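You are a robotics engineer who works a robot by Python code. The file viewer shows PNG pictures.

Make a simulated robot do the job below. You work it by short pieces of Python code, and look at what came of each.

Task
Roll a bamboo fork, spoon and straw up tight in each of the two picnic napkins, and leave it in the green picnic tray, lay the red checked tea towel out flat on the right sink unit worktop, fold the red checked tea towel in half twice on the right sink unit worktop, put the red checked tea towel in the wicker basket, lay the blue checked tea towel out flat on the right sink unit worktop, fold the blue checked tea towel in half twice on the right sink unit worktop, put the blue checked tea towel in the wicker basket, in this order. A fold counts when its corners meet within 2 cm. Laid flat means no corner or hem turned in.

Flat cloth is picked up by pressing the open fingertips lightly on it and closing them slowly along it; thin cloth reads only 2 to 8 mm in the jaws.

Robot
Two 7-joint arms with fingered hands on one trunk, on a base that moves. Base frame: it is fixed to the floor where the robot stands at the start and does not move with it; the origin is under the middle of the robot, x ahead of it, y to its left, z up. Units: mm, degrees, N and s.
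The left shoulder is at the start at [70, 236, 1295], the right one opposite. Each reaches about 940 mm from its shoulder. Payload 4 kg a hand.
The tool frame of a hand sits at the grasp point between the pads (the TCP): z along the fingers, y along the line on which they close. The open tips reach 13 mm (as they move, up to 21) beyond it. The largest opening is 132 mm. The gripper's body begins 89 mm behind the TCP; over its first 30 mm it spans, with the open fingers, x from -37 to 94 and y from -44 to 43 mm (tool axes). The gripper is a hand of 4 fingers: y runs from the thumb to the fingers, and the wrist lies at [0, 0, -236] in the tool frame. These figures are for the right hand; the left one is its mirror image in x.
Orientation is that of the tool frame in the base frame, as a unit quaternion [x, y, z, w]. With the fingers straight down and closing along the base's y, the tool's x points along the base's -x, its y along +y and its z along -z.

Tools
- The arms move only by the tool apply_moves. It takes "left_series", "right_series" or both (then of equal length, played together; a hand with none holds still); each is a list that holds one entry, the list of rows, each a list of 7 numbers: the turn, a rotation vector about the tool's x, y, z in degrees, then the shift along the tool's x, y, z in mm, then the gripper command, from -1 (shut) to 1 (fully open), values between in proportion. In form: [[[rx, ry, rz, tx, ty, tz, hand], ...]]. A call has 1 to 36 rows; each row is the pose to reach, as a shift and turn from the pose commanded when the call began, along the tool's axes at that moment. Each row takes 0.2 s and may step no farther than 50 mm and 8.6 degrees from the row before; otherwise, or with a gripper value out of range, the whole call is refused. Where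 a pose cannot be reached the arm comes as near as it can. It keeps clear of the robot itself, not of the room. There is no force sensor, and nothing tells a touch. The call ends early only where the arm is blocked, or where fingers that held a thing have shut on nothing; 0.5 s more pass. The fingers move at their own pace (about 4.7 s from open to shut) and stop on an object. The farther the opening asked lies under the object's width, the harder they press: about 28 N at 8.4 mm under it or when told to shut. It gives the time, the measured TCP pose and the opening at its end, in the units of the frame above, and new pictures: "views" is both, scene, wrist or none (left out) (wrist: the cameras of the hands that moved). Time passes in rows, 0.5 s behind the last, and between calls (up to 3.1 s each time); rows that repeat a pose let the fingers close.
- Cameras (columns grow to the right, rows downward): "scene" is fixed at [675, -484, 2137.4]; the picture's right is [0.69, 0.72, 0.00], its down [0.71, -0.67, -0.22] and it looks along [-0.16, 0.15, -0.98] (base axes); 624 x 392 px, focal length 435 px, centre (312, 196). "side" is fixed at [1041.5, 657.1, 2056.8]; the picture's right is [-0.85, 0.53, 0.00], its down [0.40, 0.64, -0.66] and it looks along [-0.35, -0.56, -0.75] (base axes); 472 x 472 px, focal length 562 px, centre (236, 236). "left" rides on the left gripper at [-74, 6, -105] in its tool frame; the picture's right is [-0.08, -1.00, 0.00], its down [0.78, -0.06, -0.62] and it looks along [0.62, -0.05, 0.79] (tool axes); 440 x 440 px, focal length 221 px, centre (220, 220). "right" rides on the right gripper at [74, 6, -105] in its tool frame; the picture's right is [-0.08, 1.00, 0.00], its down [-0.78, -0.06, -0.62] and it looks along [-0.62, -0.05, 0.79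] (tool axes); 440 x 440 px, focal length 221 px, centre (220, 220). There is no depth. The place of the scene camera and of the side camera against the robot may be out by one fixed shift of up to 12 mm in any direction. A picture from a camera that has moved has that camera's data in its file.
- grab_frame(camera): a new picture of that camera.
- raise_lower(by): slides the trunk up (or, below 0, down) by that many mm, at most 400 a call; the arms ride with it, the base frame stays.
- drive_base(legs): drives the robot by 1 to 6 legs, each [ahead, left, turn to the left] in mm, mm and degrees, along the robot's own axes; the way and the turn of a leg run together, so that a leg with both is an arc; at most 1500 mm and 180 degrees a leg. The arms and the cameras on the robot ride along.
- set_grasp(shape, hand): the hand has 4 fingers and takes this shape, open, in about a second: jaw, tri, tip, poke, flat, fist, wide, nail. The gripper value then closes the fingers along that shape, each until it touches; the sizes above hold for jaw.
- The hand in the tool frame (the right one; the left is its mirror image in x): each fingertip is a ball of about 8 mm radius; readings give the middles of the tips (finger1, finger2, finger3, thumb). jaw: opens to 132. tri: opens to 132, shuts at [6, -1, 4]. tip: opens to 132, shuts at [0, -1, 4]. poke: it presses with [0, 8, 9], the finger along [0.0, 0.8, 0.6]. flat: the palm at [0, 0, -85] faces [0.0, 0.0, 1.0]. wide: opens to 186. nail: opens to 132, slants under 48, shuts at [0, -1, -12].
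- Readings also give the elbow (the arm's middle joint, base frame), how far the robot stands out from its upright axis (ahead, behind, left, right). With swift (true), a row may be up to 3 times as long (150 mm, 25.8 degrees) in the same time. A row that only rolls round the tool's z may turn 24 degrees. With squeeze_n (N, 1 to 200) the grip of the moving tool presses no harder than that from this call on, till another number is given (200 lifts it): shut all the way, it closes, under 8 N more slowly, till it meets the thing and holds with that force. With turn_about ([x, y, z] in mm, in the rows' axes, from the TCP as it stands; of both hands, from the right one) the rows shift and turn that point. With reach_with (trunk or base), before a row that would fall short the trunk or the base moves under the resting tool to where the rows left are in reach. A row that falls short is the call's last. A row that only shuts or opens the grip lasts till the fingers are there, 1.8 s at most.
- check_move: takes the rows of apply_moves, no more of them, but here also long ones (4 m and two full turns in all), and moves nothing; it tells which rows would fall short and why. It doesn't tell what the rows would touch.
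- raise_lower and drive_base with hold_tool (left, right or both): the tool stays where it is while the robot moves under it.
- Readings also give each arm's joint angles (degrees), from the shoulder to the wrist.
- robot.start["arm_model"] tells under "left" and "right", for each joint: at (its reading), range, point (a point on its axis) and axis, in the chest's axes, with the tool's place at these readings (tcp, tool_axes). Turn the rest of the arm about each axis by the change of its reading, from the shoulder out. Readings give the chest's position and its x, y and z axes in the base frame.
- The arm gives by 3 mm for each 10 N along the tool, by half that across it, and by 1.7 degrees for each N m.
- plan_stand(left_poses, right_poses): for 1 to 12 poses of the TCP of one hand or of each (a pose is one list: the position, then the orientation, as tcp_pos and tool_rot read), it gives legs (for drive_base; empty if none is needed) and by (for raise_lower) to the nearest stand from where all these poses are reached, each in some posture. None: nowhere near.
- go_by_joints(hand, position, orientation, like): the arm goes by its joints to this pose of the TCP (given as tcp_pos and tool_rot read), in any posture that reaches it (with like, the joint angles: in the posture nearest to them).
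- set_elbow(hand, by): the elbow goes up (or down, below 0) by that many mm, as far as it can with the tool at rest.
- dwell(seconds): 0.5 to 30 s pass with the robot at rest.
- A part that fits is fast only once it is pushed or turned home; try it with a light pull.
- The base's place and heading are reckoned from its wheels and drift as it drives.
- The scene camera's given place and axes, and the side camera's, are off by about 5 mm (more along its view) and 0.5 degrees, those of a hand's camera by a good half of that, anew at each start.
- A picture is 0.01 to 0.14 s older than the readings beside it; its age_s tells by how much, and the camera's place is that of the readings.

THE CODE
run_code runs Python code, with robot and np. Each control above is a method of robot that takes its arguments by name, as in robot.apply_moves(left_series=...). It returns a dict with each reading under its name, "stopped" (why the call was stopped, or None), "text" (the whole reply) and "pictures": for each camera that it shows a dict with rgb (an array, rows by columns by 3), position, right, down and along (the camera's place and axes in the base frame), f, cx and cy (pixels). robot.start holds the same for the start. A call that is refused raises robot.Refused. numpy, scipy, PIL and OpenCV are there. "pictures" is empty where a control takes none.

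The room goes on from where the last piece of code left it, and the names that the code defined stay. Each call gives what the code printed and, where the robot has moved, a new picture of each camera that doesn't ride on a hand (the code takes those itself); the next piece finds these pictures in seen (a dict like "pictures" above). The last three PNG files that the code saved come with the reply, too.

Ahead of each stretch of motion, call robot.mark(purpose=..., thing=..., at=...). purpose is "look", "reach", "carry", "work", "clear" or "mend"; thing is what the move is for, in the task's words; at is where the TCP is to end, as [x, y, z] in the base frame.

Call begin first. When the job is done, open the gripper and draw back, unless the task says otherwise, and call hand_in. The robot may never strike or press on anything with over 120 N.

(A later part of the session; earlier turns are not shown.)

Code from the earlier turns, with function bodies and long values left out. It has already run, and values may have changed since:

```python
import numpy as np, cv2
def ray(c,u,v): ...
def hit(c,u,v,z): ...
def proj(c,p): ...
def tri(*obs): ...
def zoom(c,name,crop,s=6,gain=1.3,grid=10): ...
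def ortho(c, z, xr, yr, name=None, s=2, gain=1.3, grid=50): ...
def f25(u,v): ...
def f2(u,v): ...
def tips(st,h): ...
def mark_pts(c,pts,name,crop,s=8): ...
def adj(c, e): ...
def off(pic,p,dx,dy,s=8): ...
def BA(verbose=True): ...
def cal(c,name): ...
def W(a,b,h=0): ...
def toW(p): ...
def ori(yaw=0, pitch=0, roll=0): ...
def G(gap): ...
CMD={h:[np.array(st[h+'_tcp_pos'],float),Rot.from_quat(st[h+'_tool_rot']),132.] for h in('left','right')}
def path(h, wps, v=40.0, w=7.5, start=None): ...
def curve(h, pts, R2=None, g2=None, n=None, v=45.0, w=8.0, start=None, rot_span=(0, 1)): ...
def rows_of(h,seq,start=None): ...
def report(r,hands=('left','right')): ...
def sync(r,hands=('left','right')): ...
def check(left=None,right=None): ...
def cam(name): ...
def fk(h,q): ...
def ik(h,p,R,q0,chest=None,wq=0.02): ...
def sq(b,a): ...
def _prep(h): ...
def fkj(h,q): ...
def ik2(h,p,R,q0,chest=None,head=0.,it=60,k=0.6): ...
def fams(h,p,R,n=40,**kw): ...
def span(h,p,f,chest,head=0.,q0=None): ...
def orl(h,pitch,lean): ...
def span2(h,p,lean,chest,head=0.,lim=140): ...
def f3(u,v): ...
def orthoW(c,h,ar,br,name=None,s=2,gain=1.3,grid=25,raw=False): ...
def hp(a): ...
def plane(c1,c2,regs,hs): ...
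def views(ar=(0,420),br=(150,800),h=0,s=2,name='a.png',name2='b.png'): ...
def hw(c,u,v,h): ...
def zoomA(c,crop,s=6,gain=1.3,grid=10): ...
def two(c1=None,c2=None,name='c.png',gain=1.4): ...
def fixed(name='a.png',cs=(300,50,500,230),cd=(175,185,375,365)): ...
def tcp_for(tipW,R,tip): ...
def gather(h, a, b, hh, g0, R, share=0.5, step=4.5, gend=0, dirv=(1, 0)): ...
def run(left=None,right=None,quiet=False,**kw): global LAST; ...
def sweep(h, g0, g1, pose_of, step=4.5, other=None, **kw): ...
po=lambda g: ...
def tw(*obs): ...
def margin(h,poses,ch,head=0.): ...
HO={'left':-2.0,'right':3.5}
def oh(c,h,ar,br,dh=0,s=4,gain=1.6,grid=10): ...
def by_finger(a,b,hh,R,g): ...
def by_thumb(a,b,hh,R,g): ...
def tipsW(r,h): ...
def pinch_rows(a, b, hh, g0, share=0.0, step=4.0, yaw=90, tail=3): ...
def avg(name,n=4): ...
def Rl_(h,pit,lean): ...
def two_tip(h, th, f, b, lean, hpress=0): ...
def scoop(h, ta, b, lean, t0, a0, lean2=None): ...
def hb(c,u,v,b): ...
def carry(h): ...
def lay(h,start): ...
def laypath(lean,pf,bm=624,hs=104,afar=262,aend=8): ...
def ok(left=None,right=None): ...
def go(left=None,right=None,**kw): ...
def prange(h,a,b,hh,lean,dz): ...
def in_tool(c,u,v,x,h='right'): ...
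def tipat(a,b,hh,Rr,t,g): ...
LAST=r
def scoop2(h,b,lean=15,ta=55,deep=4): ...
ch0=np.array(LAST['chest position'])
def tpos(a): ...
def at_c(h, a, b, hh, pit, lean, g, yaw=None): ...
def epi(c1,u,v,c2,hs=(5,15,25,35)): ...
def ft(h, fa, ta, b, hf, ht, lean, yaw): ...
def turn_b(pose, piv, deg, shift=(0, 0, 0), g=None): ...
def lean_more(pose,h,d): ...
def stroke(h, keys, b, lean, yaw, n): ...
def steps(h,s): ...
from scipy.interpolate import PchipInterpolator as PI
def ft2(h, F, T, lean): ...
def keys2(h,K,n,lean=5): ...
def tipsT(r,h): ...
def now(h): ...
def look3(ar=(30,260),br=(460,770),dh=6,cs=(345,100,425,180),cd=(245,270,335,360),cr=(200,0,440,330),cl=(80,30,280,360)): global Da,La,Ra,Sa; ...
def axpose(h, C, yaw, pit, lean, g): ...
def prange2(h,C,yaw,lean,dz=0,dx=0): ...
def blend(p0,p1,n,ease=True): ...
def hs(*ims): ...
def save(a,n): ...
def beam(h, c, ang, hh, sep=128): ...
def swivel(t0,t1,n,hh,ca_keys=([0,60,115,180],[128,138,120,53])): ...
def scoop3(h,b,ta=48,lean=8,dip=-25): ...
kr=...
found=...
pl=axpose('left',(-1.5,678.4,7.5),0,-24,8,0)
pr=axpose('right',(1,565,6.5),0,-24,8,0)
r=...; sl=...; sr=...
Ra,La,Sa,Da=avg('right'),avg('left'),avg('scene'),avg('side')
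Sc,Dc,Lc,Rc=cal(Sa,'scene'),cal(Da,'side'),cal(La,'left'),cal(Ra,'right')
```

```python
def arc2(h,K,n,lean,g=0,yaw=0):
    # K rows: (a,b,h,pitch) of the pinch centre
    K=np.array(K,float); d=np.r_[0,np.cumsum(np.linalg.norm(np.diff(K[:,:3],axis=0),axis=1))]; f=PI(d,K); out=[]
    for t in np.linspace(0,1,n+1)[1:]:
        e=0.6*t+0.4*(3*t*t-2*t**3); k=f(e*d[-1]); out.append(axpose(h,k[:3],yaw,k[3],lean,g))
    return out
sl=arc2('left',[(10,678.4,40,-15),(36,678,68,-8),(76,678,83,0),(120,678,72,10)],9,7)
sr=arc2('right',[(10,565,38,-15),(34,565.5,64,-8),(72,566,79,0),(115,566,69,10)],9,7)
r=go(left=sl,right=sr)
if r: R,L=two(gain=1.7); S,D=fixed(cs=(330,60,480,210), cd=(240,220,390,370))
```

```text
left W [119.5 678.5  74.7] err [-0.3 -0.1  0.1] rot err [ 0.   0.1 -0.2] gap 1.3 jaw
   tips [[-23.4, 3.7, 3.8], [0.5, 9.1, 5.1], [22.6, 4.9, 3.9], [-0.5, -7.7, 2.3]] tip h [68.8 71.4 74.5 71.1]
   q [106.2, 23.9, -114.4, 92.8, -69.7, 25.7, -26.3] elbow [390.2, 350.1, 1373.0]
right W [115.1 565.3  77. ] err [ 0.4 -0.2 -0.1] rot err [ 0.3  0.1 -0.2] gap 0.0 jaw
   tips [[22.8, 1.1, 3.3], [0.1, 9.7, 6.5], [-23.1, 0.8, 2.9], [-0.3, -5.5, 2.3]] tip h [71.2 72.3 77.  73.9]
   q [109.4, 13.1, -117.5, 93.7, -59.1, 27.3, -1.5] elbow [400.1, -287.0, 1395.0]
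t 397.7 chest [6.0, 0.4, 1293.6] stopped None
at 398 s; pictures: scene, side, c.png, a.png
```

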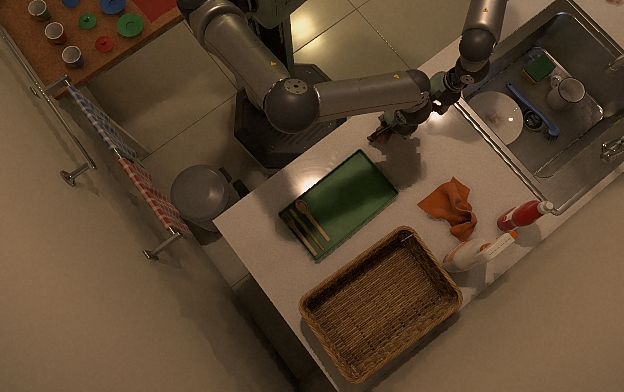

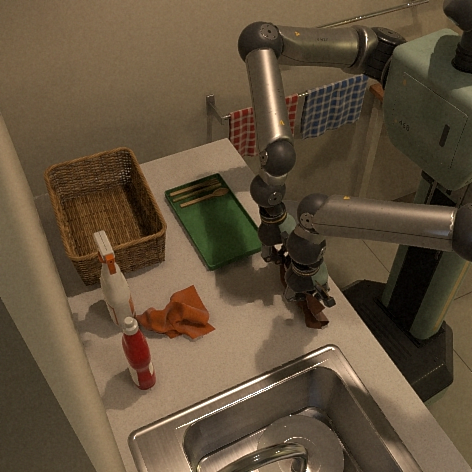

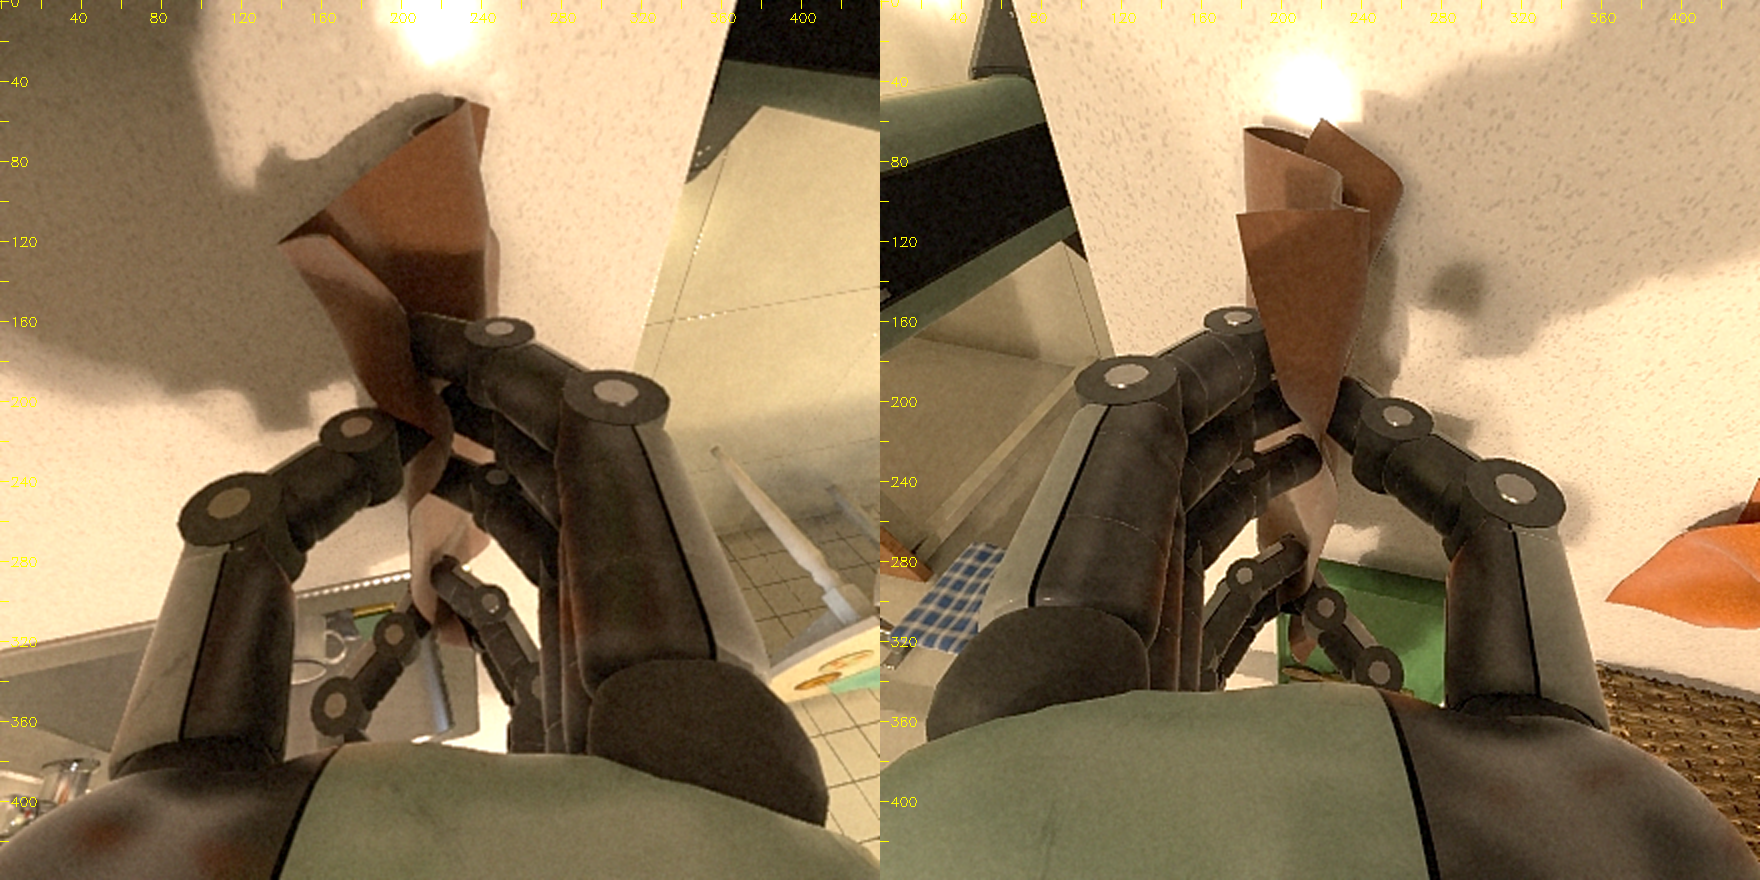

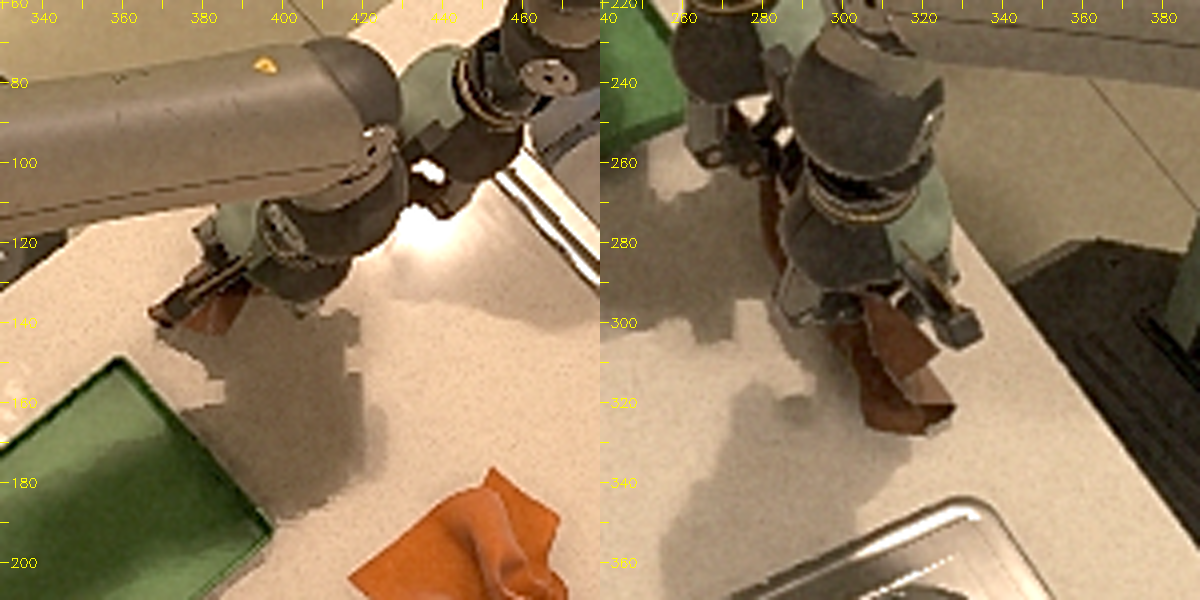

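```python
sl=arc2('left',[(120,678,72,10),(143,678,55,17),(154,678,32,22)],6,7)
sr=arc2('right',[(115,566,69,10),(138,566,54,17),(149,566,33,22)],6,7)
r=go(left=sl,right=sr,squeeze_n=8)
if r:
    print(tipsT(r,'left'),tipsT(r,'right'))
    Ra,La=avg('right'),avg('left'); two(Ra,La,gain=1.9); S,D=fixed(cs=(330,60,480,210), cd=(240,220,390,370))
```

```text
left W [155.3 678.8  35. ] err [0.5 0.2 0.5] rot err [0.2 0.1 0. ] gap 0.9 jaw
   tips [[-23.4, 3.7, 3.8], [0.5, 9.1, 5.1], [22.6, 4.9, 3.9], [-0.5, -7.7, 2.3]] tip h [30.2 33.7 35.8 30. ]
   q [100.0, 7.8, -125.1, 62.1, -74.6, 44.9, -43.9] elbow [415.1, 257.0, 1336.0]
right W [150.  566.1  41.4] err [0.3 0.6 0.4] rot err [ 0.4 -0.1 -0.2] gap 0.0 jaw
   tips [[23.3, 2.0, 3.8], [-0.3, 10.3, 7.5], [-23.1, 0.8, 2.9], [0.4, -6.1, 2.8]] tip h [35.9 38.3 41.7 36.5]
   q [102.9, 4.1, -125.2, 69.4, -60.5, 46.1, -15.1] elbow [414.0, -235.1, 1354.0]
t 400.0 chest [5.9, 0.2, 1293.6] stopped None
[[149.4 701.5  32.2]
 [145.  677.6  35.7]
 [150.3 655.9  37.8]
 [161.6 679.   32. ]] [[145.8 543.4  32.4]
 [137.7 567.3  34.8]
 [149.2 589.4  38.2]
 [154.7 566.   33. ]]
at 400 s; pictures: scene, side, c.png, a.png
```

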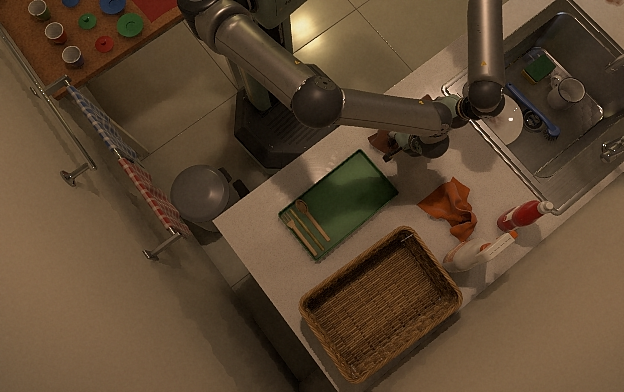

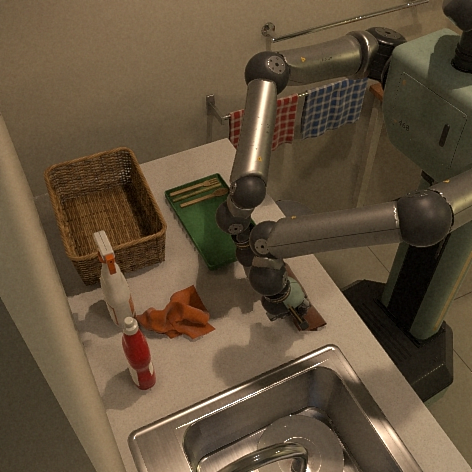

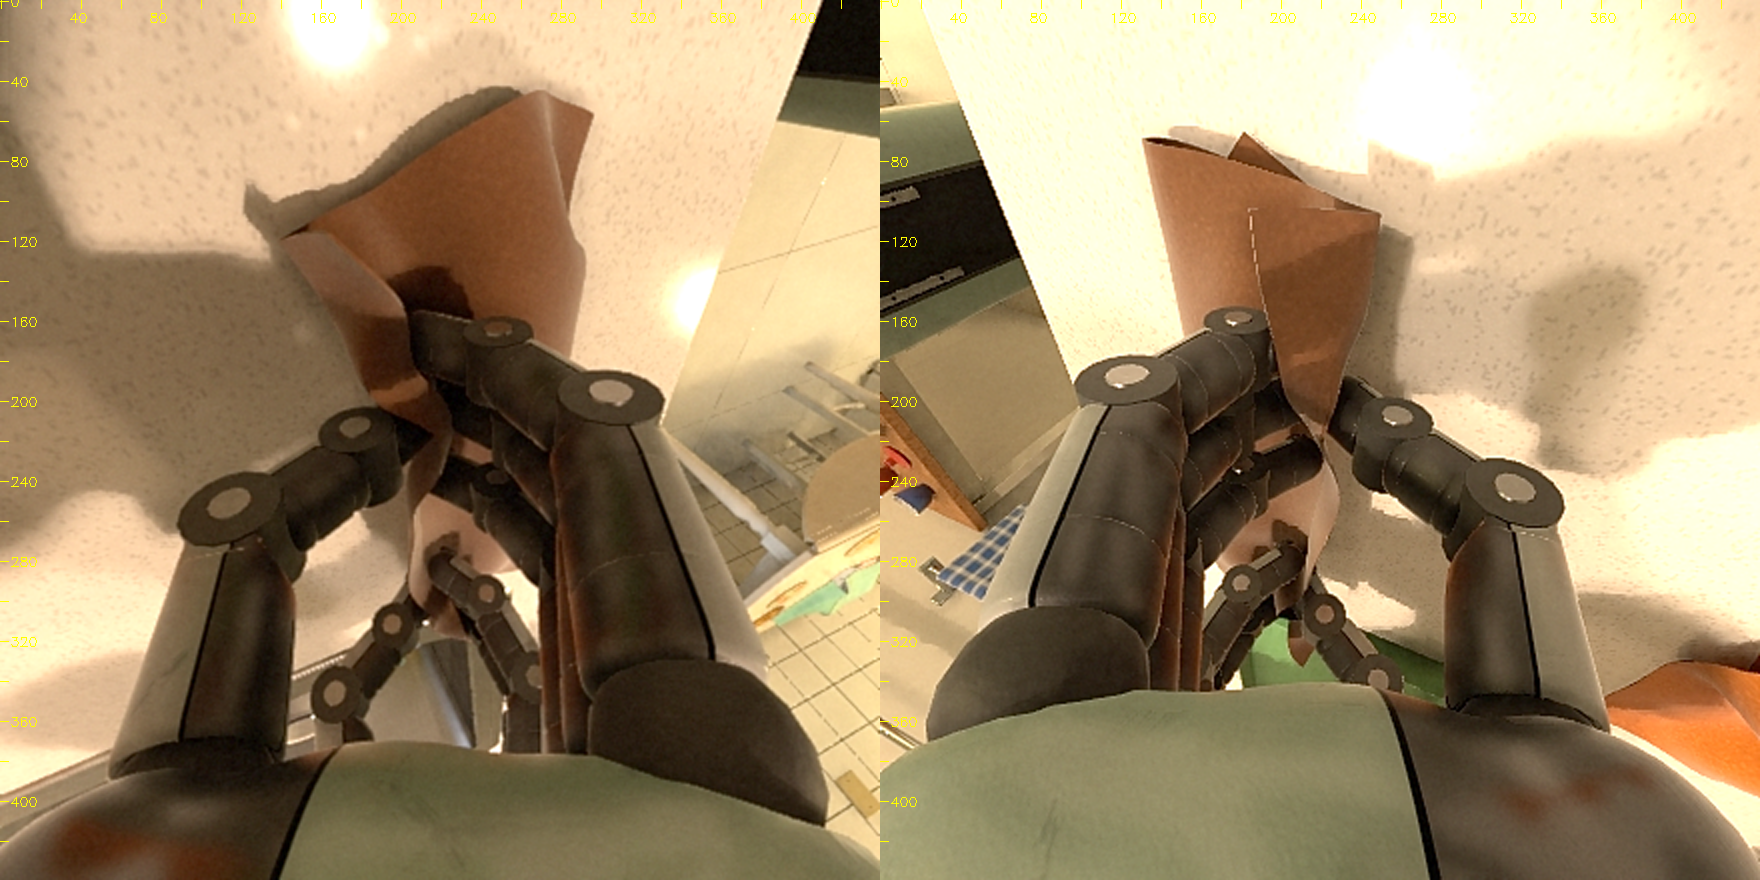

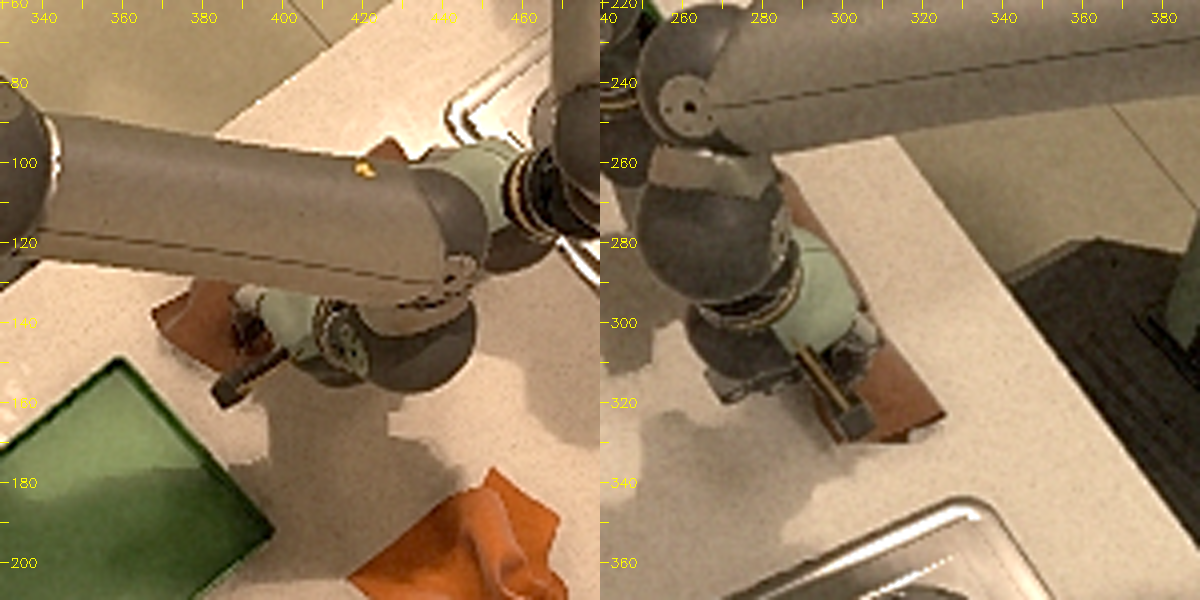

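```python
sl=blend(CMD['left'],axpose('left',(155,678,22),0,22,7,0),3); sr=blend(CMD['right'],axpose('right',(150,566,23),0,22,7,0),3)
def tp(h,e):
    return [*(toW(e[0]+e[1].apply([0,e[2]/2+8,5]))-[0,0,HO[h]]),*(toW(e[0]+e[1].apply([0,-e[2]/2-10,4]))-[0,0,HO[h]])]
sl+=keys2('left',[tp('left',sl[-1]),(146,678,28,176,678,18),(134,677,40,184,677,24),(112,674,46,186,674,30)],11,(7,5))
sr+=keys2('right',[tp('right',sr[-1]),(141,566,29,171,566,19),(129,567,41,179,567,24),(107,570,46,181,570,30)],11,(7,5))
print(steps('left',sl))
r=go(left=sl,right=sr)
if r:
    print(tipsT(r,'left'),tipsT(r,'right'))
    Ra,La=avg('right'),avg('left'); two(Ra,La,gain=1.9); S,D=fixed(cs=(330,60,480,210), cd=(240,220,390,370))
    save(hs(oh(La,'left',(50,220),(460,770),dh=15,s=3),oh(Ra,'right',(50,220),(460,770),dh=15,s=3)),'b.png')
```

```text
[(3, 0.0, 0), (4, 0.0, 0), (3, 0.0, 0), (2, 1.6, 4), (2, 0.6, 8), (2, 0.2, 11), (1, 0.4, 15), (2, 0.2, 20), (3, 0.4, 26), (3, 0.8, 33), (3, 1.3, 38), (3, 1.5, 44), (4, 1.7, 51), (4, 1.8, 58)]
left W [148.5 675.3  41.2] err [-0.5  0.9  0.6] rot err [ 0.2  0.1 -0. ] gap 54.3 jaw
   tips [[-22.3, 34.6, 4.8], [0.1, 35.2, 4.9], [22.9, 35.0, 4.5], [0.2, -36.5, 4.4]] tip h [42.3 44.2 46.5 28.9]
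   q [102.3, 15.8, -118.1, 78.9, -70.6, 29.4, -32.9] elbow [407.0, 304.0, 1352.0]
right W [144.5 569.6  46.3] err [0.4 0.  0.2] rot err [-0.1  0.2  0.1] gap 53.9 jaw
   tips [[22.9, 34.5, 5.3], [0.0, 34.9, 4.2], [-22.6, 35.0, 5.5], [0.9, -35.8, 3.7]] tip h [47.1 50.1 50.7 34.6]
   q [105.4, 6.6, -121.6, 79.8, -60.1, 33.6, -8.6] elbow [410.0, -249.1, 1369.9]
t 403.4 chest [5.9, 0.6, 1293.6] stopped None
[[113.2 697.   44.3]
 [113.1 674.7  46.2]
 [113.8 652.   48.5]
 [183.1 674.7  30.9]] [[109.2 547.3  43.6]
 [109.5 570.   46.6]
 [109.6 592.7  47.2]
 [178.5 569.   31.1]]
at 403 s; pictures: scene, side, c.png, a.png, b.png
```

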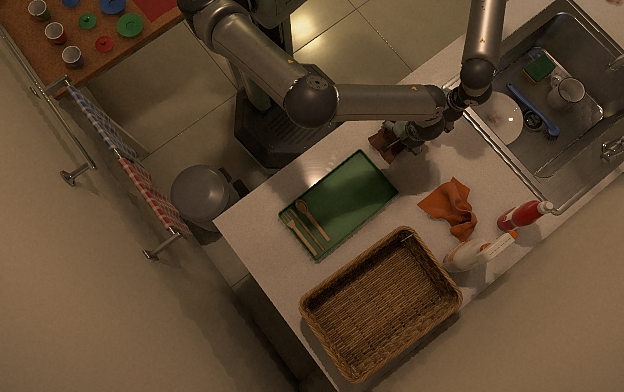

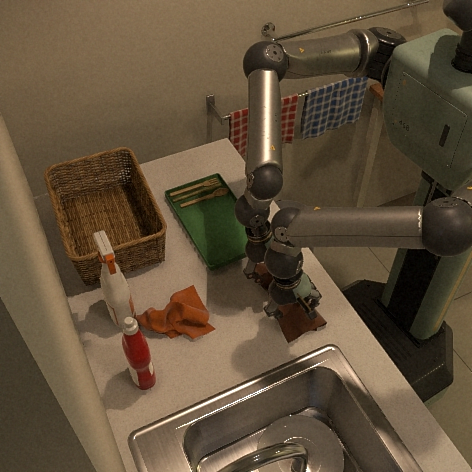

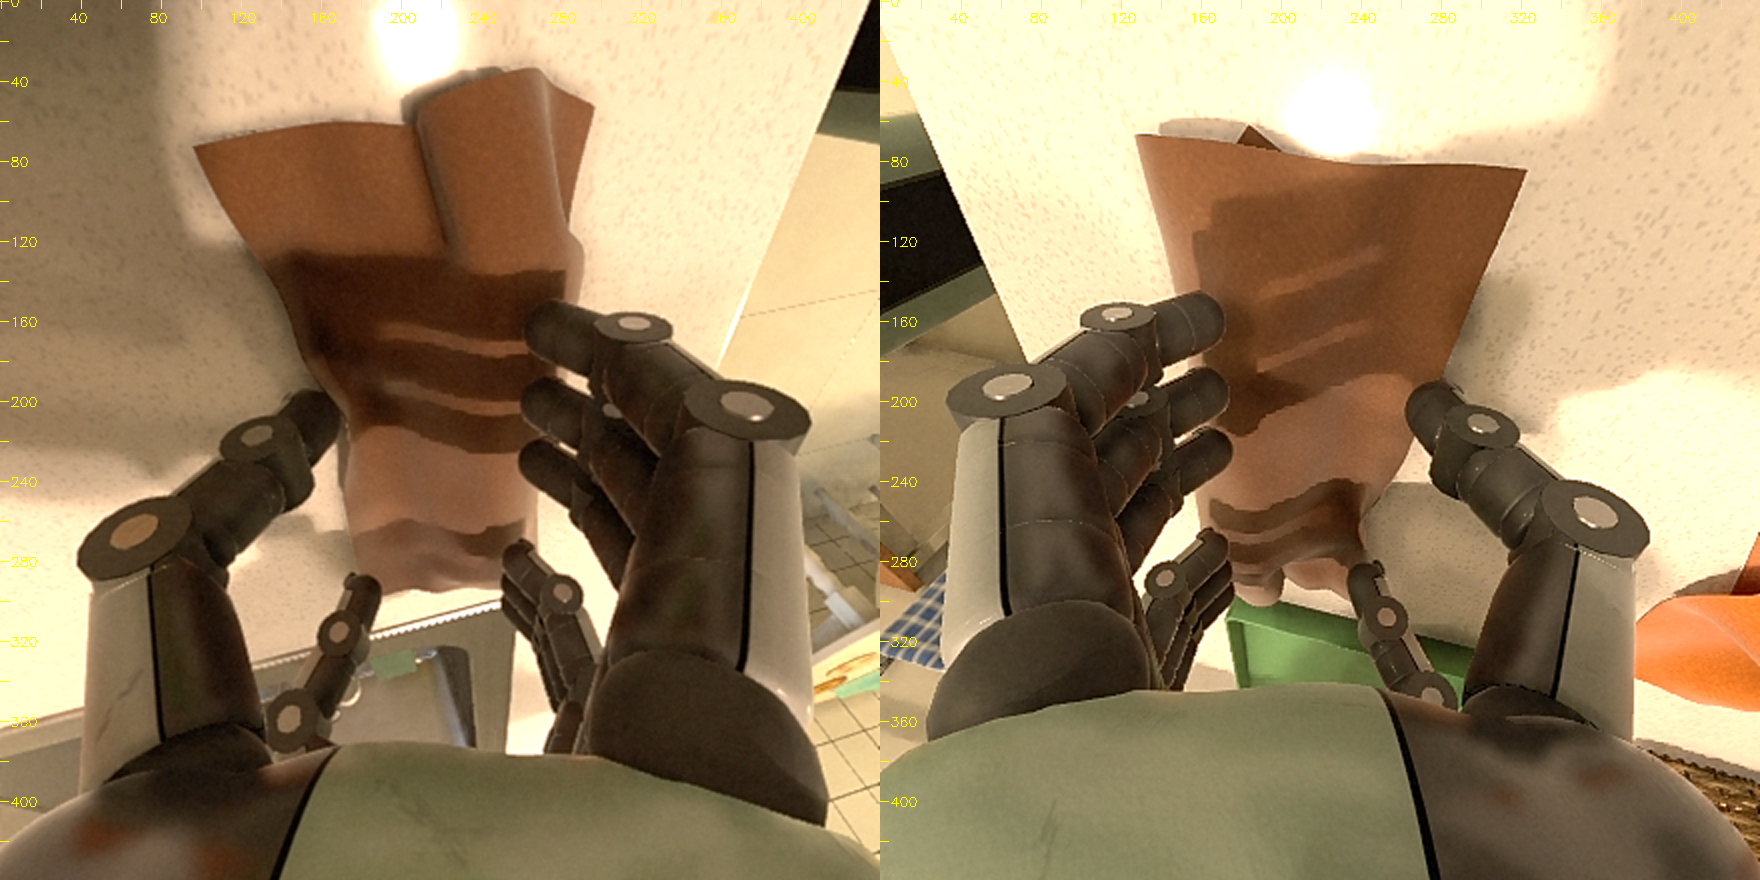

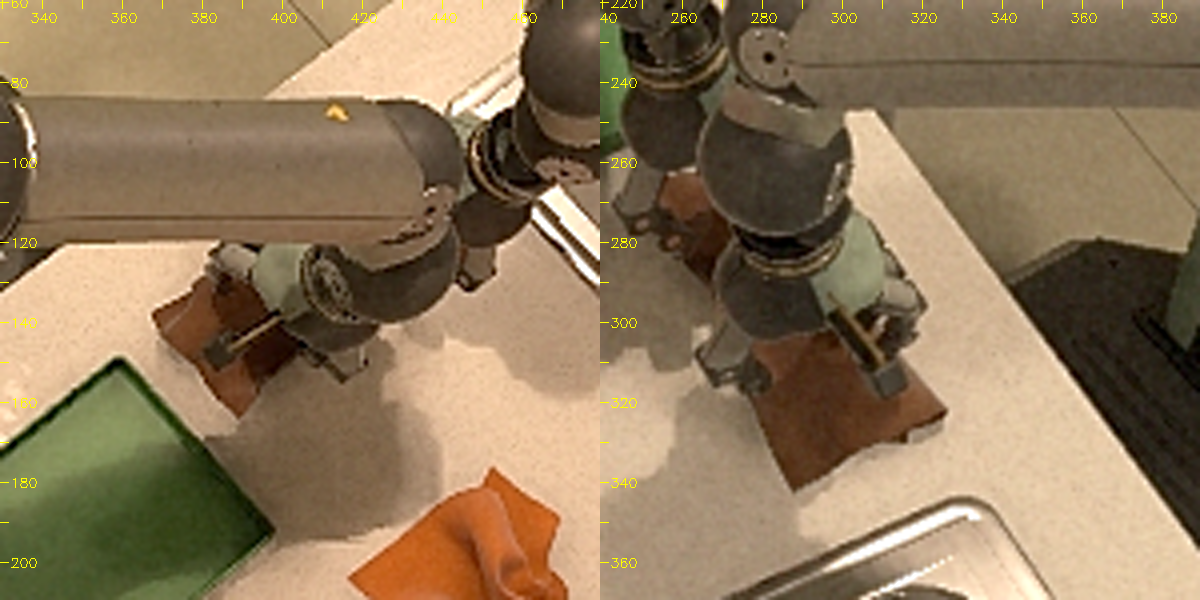

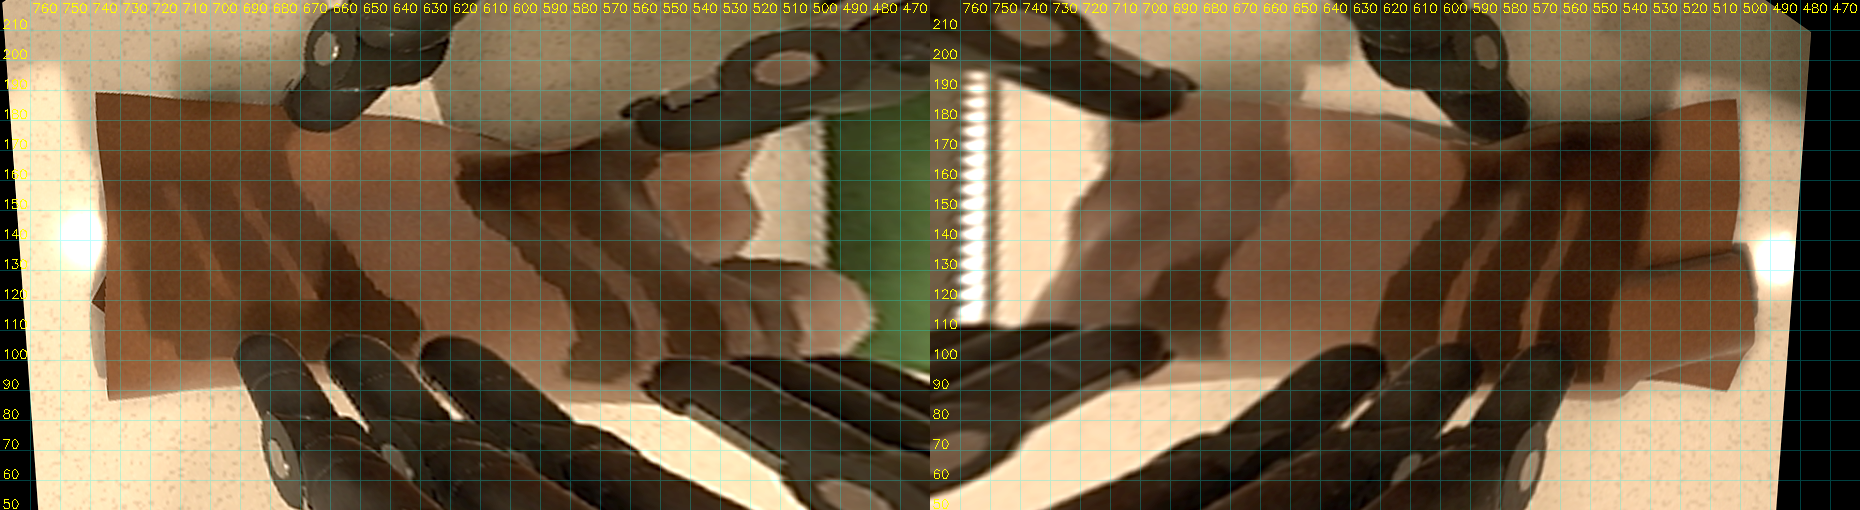

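```python
Sa,Da=avg('scene'),avg('side'); Sc,Dc=cal(Sa,'scene'),cal(Da,'side')
save(np.vstack([orthoW(Sc,10,(60,320),(120,520),s=3,grid=20,gain=1.8),orthoW(Dc,10,(60,320),(120,520),s=3,grid=20,gain=1.6)]),'b.png')
def reach(h,C,pit,lean,dx=0,dy=0,dz=0,yaw=0,q0=None):
    p,Rr,_=axpose(h,C,yaw,pit,lean,20); q=np.array(LAST[h+'_joint angles'] if q0 is None else q0,float)
    q,e,pp,m=ik2(h,p,Rr,q,ch0+[dx,dy,dz],it=150); return round(float(e),1),round(float(m)),q.round()
for dy in(0,-100):
  for lean in(5,12,20):
    print(dy,lean,[reach('left',C,p,lean,dy=dy)[:2] for C,p in[((75,400,70),10),((75,400,40),20),((150,400,35),15),((235,400,22),10),((235,400,22),-5)]])
```

```text
0 5 [(0.0, 7), (0.0, 0), (39.4, 0), (51.4, 0), (47.5, 0)]
0 12 [(0.0, 14), (0.0, 9), (0.0, 0), (27.3, 0), (0.0, 2)]
0 20 [(0.0, 22), (0.0, 18), (0.0, 10), (2.2, 0), (0.0, 11)]
-100 5 [(0.0, 20), (0.0, 19), (0.0, 12), (0.0, 0), (0.0, 16)]
-100 12 [(0.0, 23), (0.0, 21), (0.0, 19), (0.0, 7), (0.0, 21)]
-100 20 [(0.0, 25), (0.0, 24), (0.0, 22), (0.0, 15), (0.0, 24)]
at 403 s; pictures: b.png
```

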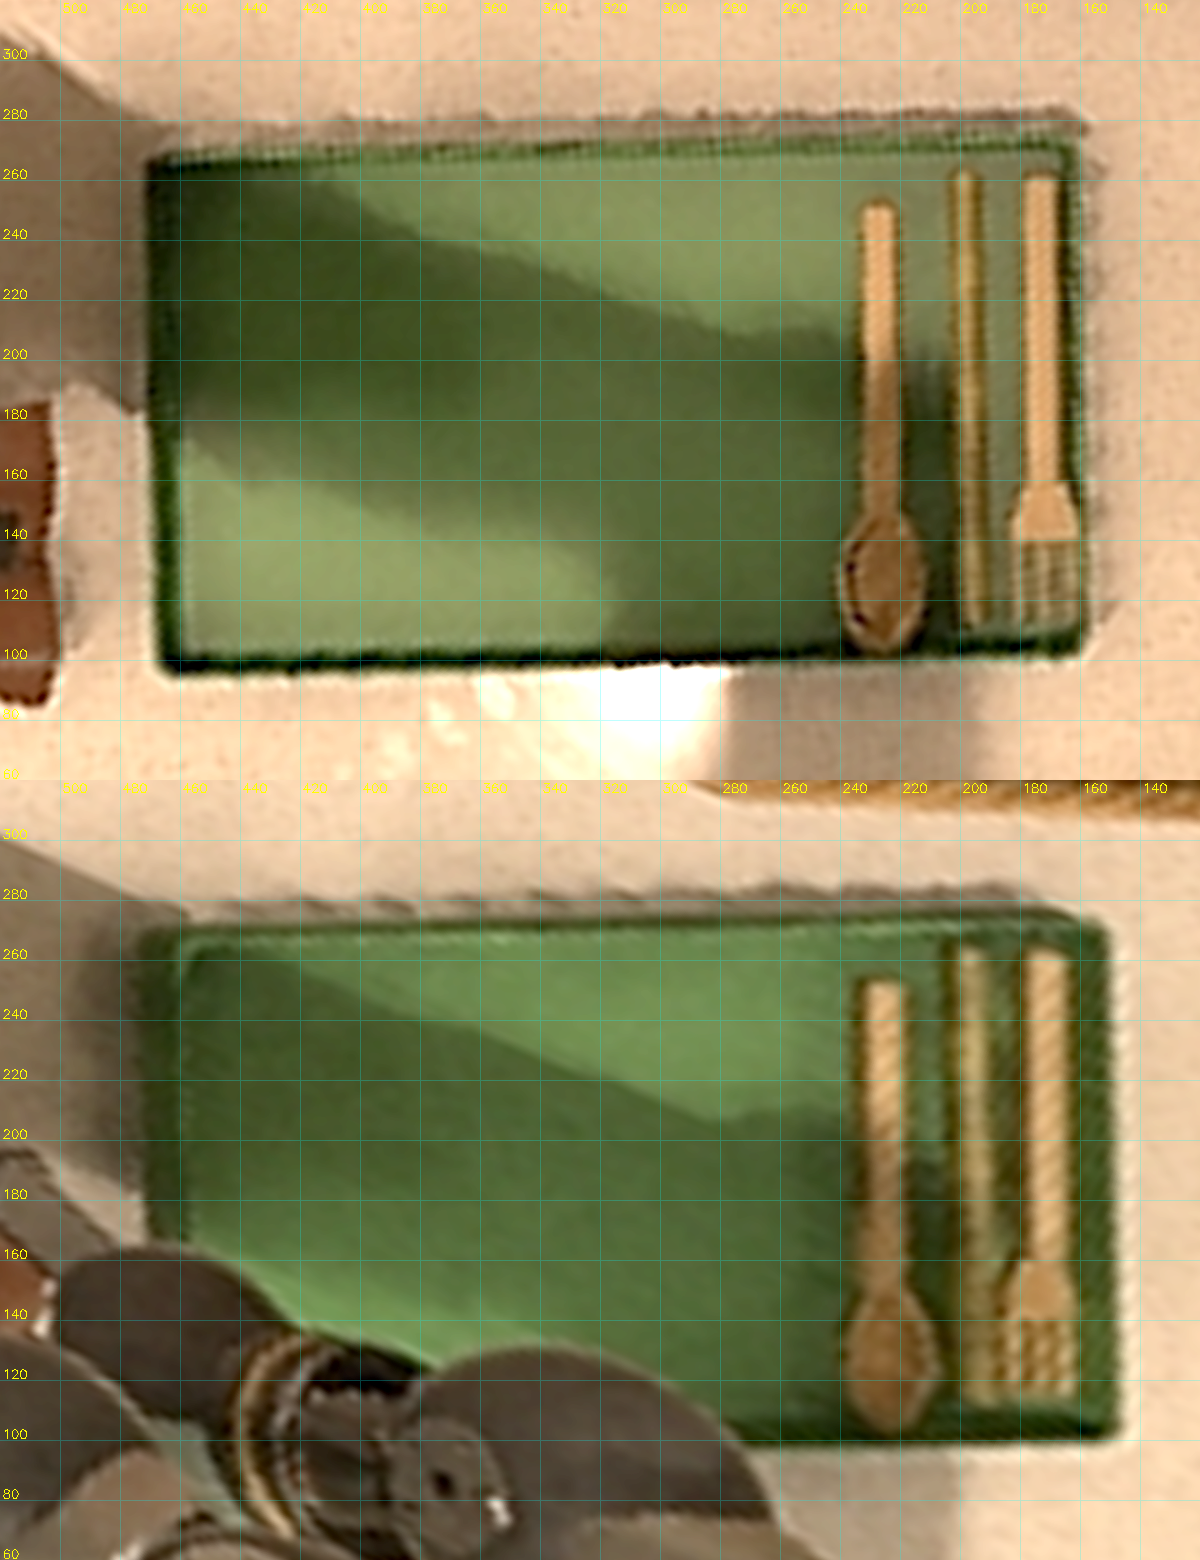

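```python
robot.mark(purpose='reach',thing='brown picnic napkin roll',at=[float(x) for x in W(120,620,14)])
kl=[now('left'),(88,671,42,170,671,30),(76,668,26,160,668,24),(77,668,11,158,668,14),(91,668,11,148,668,12.5),(104,668,11,138,668,12)]
kr=[now('right'),(86,571,42,166,571,30),(74,572,26,157,572,24),(75,572,10.5,155,572,14),(89,572,10.5,145,572,12),(102,572,10.5,135,572,11.5)]
sl=keys2('left',kl,19,(5,7)); sr=keys2('right',kr,19,(5,4))
print(steps('left',sl))
r=go(left=sl,right=sr,squeeze_n=8)
if r:
    print(tipsT(r,'left'),tipsT(r,'right')); R,L=two(gain=1.9)
```

```text
[(6, 0.7, 60), (6, 1.0, 62), (5, 1.2, 64), (4, 1.3, 65), (5, 1.7, 66), (5, 2.1, 66), (4, 2.0, 66), (3, 1.5, 66), (4, 1.4, 65), (4, 1.1, 64), (3, 0.5, 64), (1, 0.4, 61), (1, 0.3, 56), (1, 0.2, 48), (1, 0.2, 40), (0, 0.2, 34), (0, 0.2, 28), (0, 0.2, 22), (0, 0.1, 16)]
left W [119.3 669.3  14.5] err [-0.7  0.8  0.5] rot err [ 0.4  0.  -0. ] gap 31.2 jaw
   tips [[-22.8, 23.4, 3.5], [0.0, 22.3, 4.5], [22.0, 21.3, 3.9], [-0.1, -21.5, 3.6]] tip h [ 8.1  9.9 13.2 11.1]
   q [101.3, 26.5, -116.2, 101.3, -60.7, 7.9, -21.3] elbow [390.2, 365.0, 1343.1]
right W [116.8 571.7  19.6] err [-0.7 -0.   0.6] rot err [-0.   0.1  0.1] gap 18.7 jaw
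   tips [[23.6, 17.1, 4.6], [-0.5, 19.4, 6.1], [-23.2, 20.1, 5.8], [0.8, -20.9, 3.9]] tip h [13.4 13.6 15.4 15.6]
   q [105.8, 9.2, -120.5, 97.1, -56.6, 11.8, 3.4] elbow [408.0, -263.9, 1371.9]
t 407.7 chest [5.0, 0.6, 1292.8] stopped None
[[ 96.  691.5  10.1]
 [ 97.1 668.7  11.9]
 [ 98.1 647.   15.2]
 [140.9 669.   13.1]] [[ 99.7 548.5   9.9]
 [ 97.4 572.6  10.1]
 [ 96.7 595.3  11.9]
 [137.7 571.1  12.1]]
at 408 s; pictures: scene, side, c.png
```

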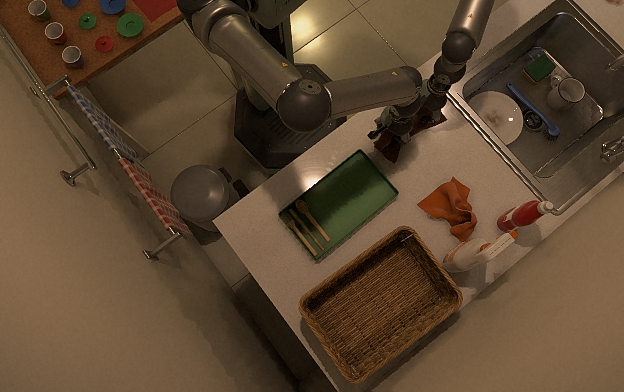

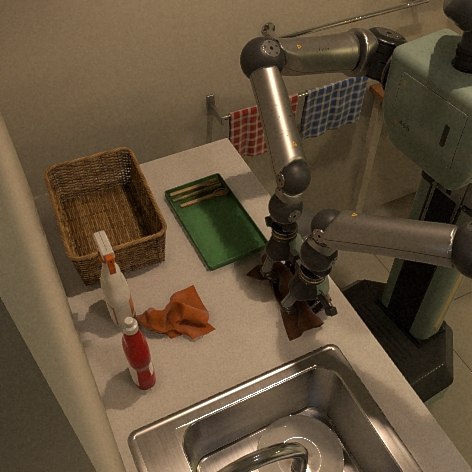

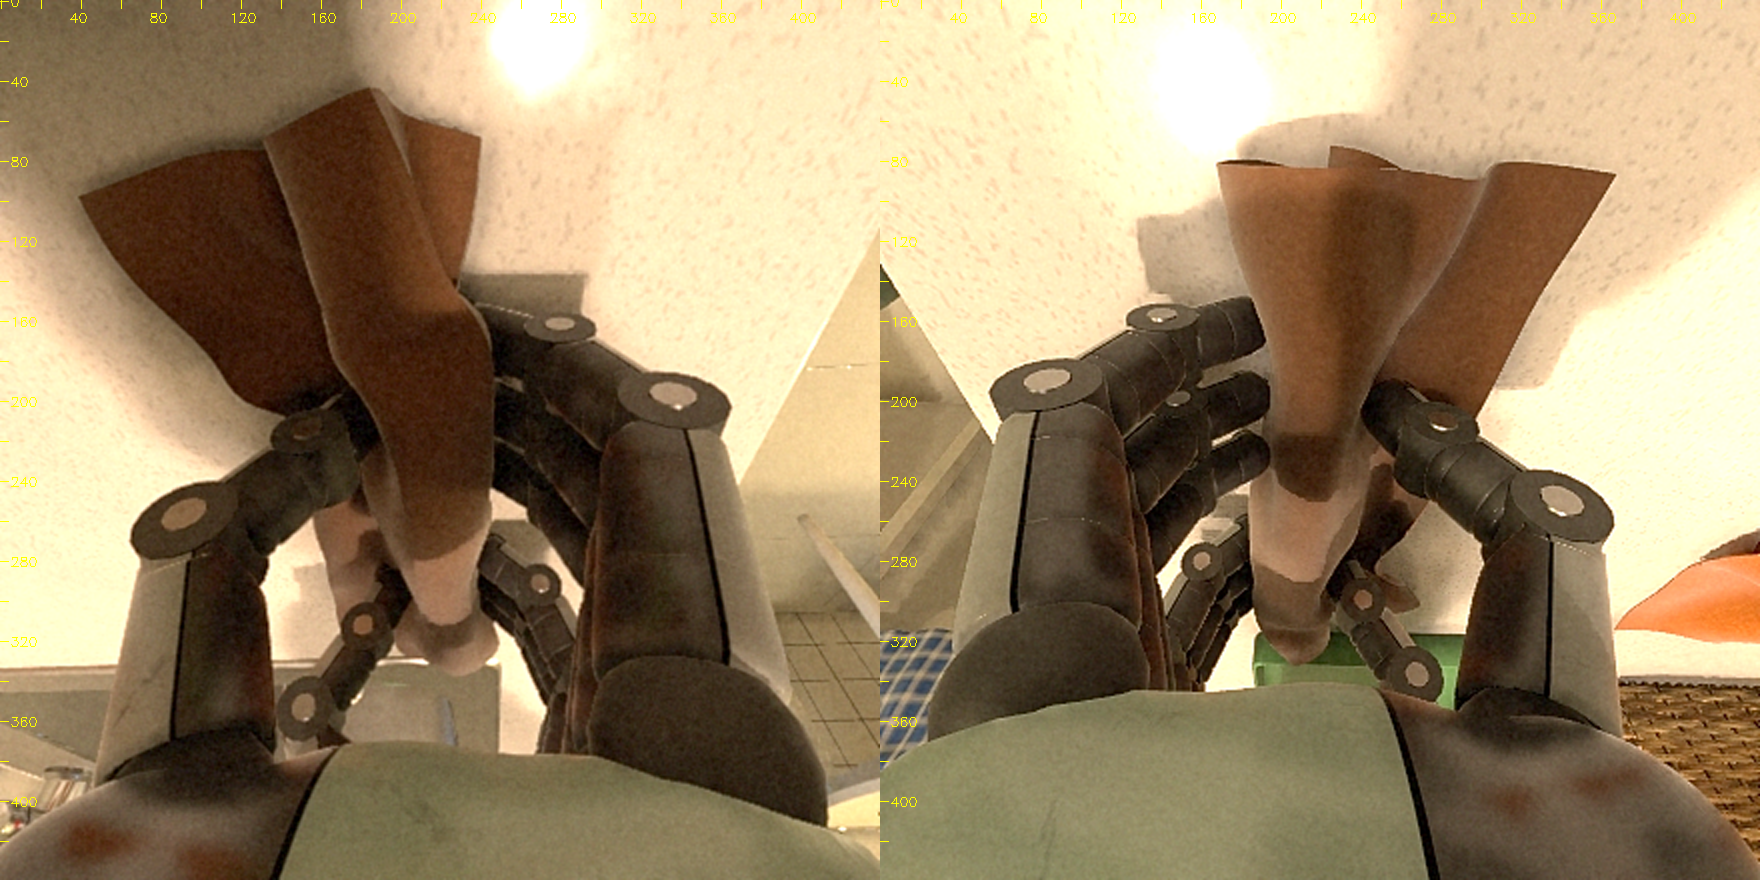

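```python
robot.mark(purpose='carry',thing='brown picnic napkin roll',at=[float(x) for x in W(225,345,25)])
pl=(CMD['left'][0],CMD['left'][1],6.); pr=(CMD['right'][0],CMD['right'][1],6.)
l1=axpose('left',(119,668.5,24),0,6,7,6); r1=axpose('right',(118,572,24),0,6,4,6)
sl=[pl]*2+blend(pl,l1,6,False); sr=[pr]*2+blend(pr,r1,6,False)
r=go(left=sl,right=sr,squeeze_n=8)
if r:
    print(tipsT(r,'left'),tipsT(r,'right')); R,L=two(gain=1.9)
```

```text
left W [117.8 670.1  26.8] err [-0.7  1.   0.3] rot err [-0.2  0.1  0.1] gap 21.8 jaw
   tips [[-23.2, 16.7, 3.4], [-0.8, 17.4, 5.0], [22.8, 17.8, 5.0], [-0.4, -17.3, 2.4]] tip h [22.4 23.6 26.6 22.5]
   q [101.9, 24.2, -115.7, 95.5, -64.3, 17.1, -24.1] elbow [394.0, 352.1, 1347.0]
right W [117.4 572.2  31.7] err [-0.1  0.6 -0.4] rot err [ 0.3  0.2 -0.1] gap 14.5 jaw
   tips [[22.8, 11.2, 3.9], [0.3, 14.8, 4.3], [-22.4, 15.8, 4.5], [-0.1, -13.6, 1.8]] tip h [27.4 28.9 30.3 28.6]
   q [106.0, 8.9, -119.8, 92.4, -58.2, 20.1, 0.0] elbow [407.9, -261.9, 1373.0]
t 410.4 chest [5.5, 0.6, 1292.8] stopped None
[[100.6 692.7  24.4]
 [ 99.9 670.3  25.6]
 [ 99.8 646.9  28.6]
 [134.7 670.1  24.5]] [[105.7 549.7  23.9]
 [102.2 572.2  25.4]
 [101.3 594.9  26.8]
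 [130.7 572.5  25.1]]
at 411 s; pictures: scene, side, c.png
```

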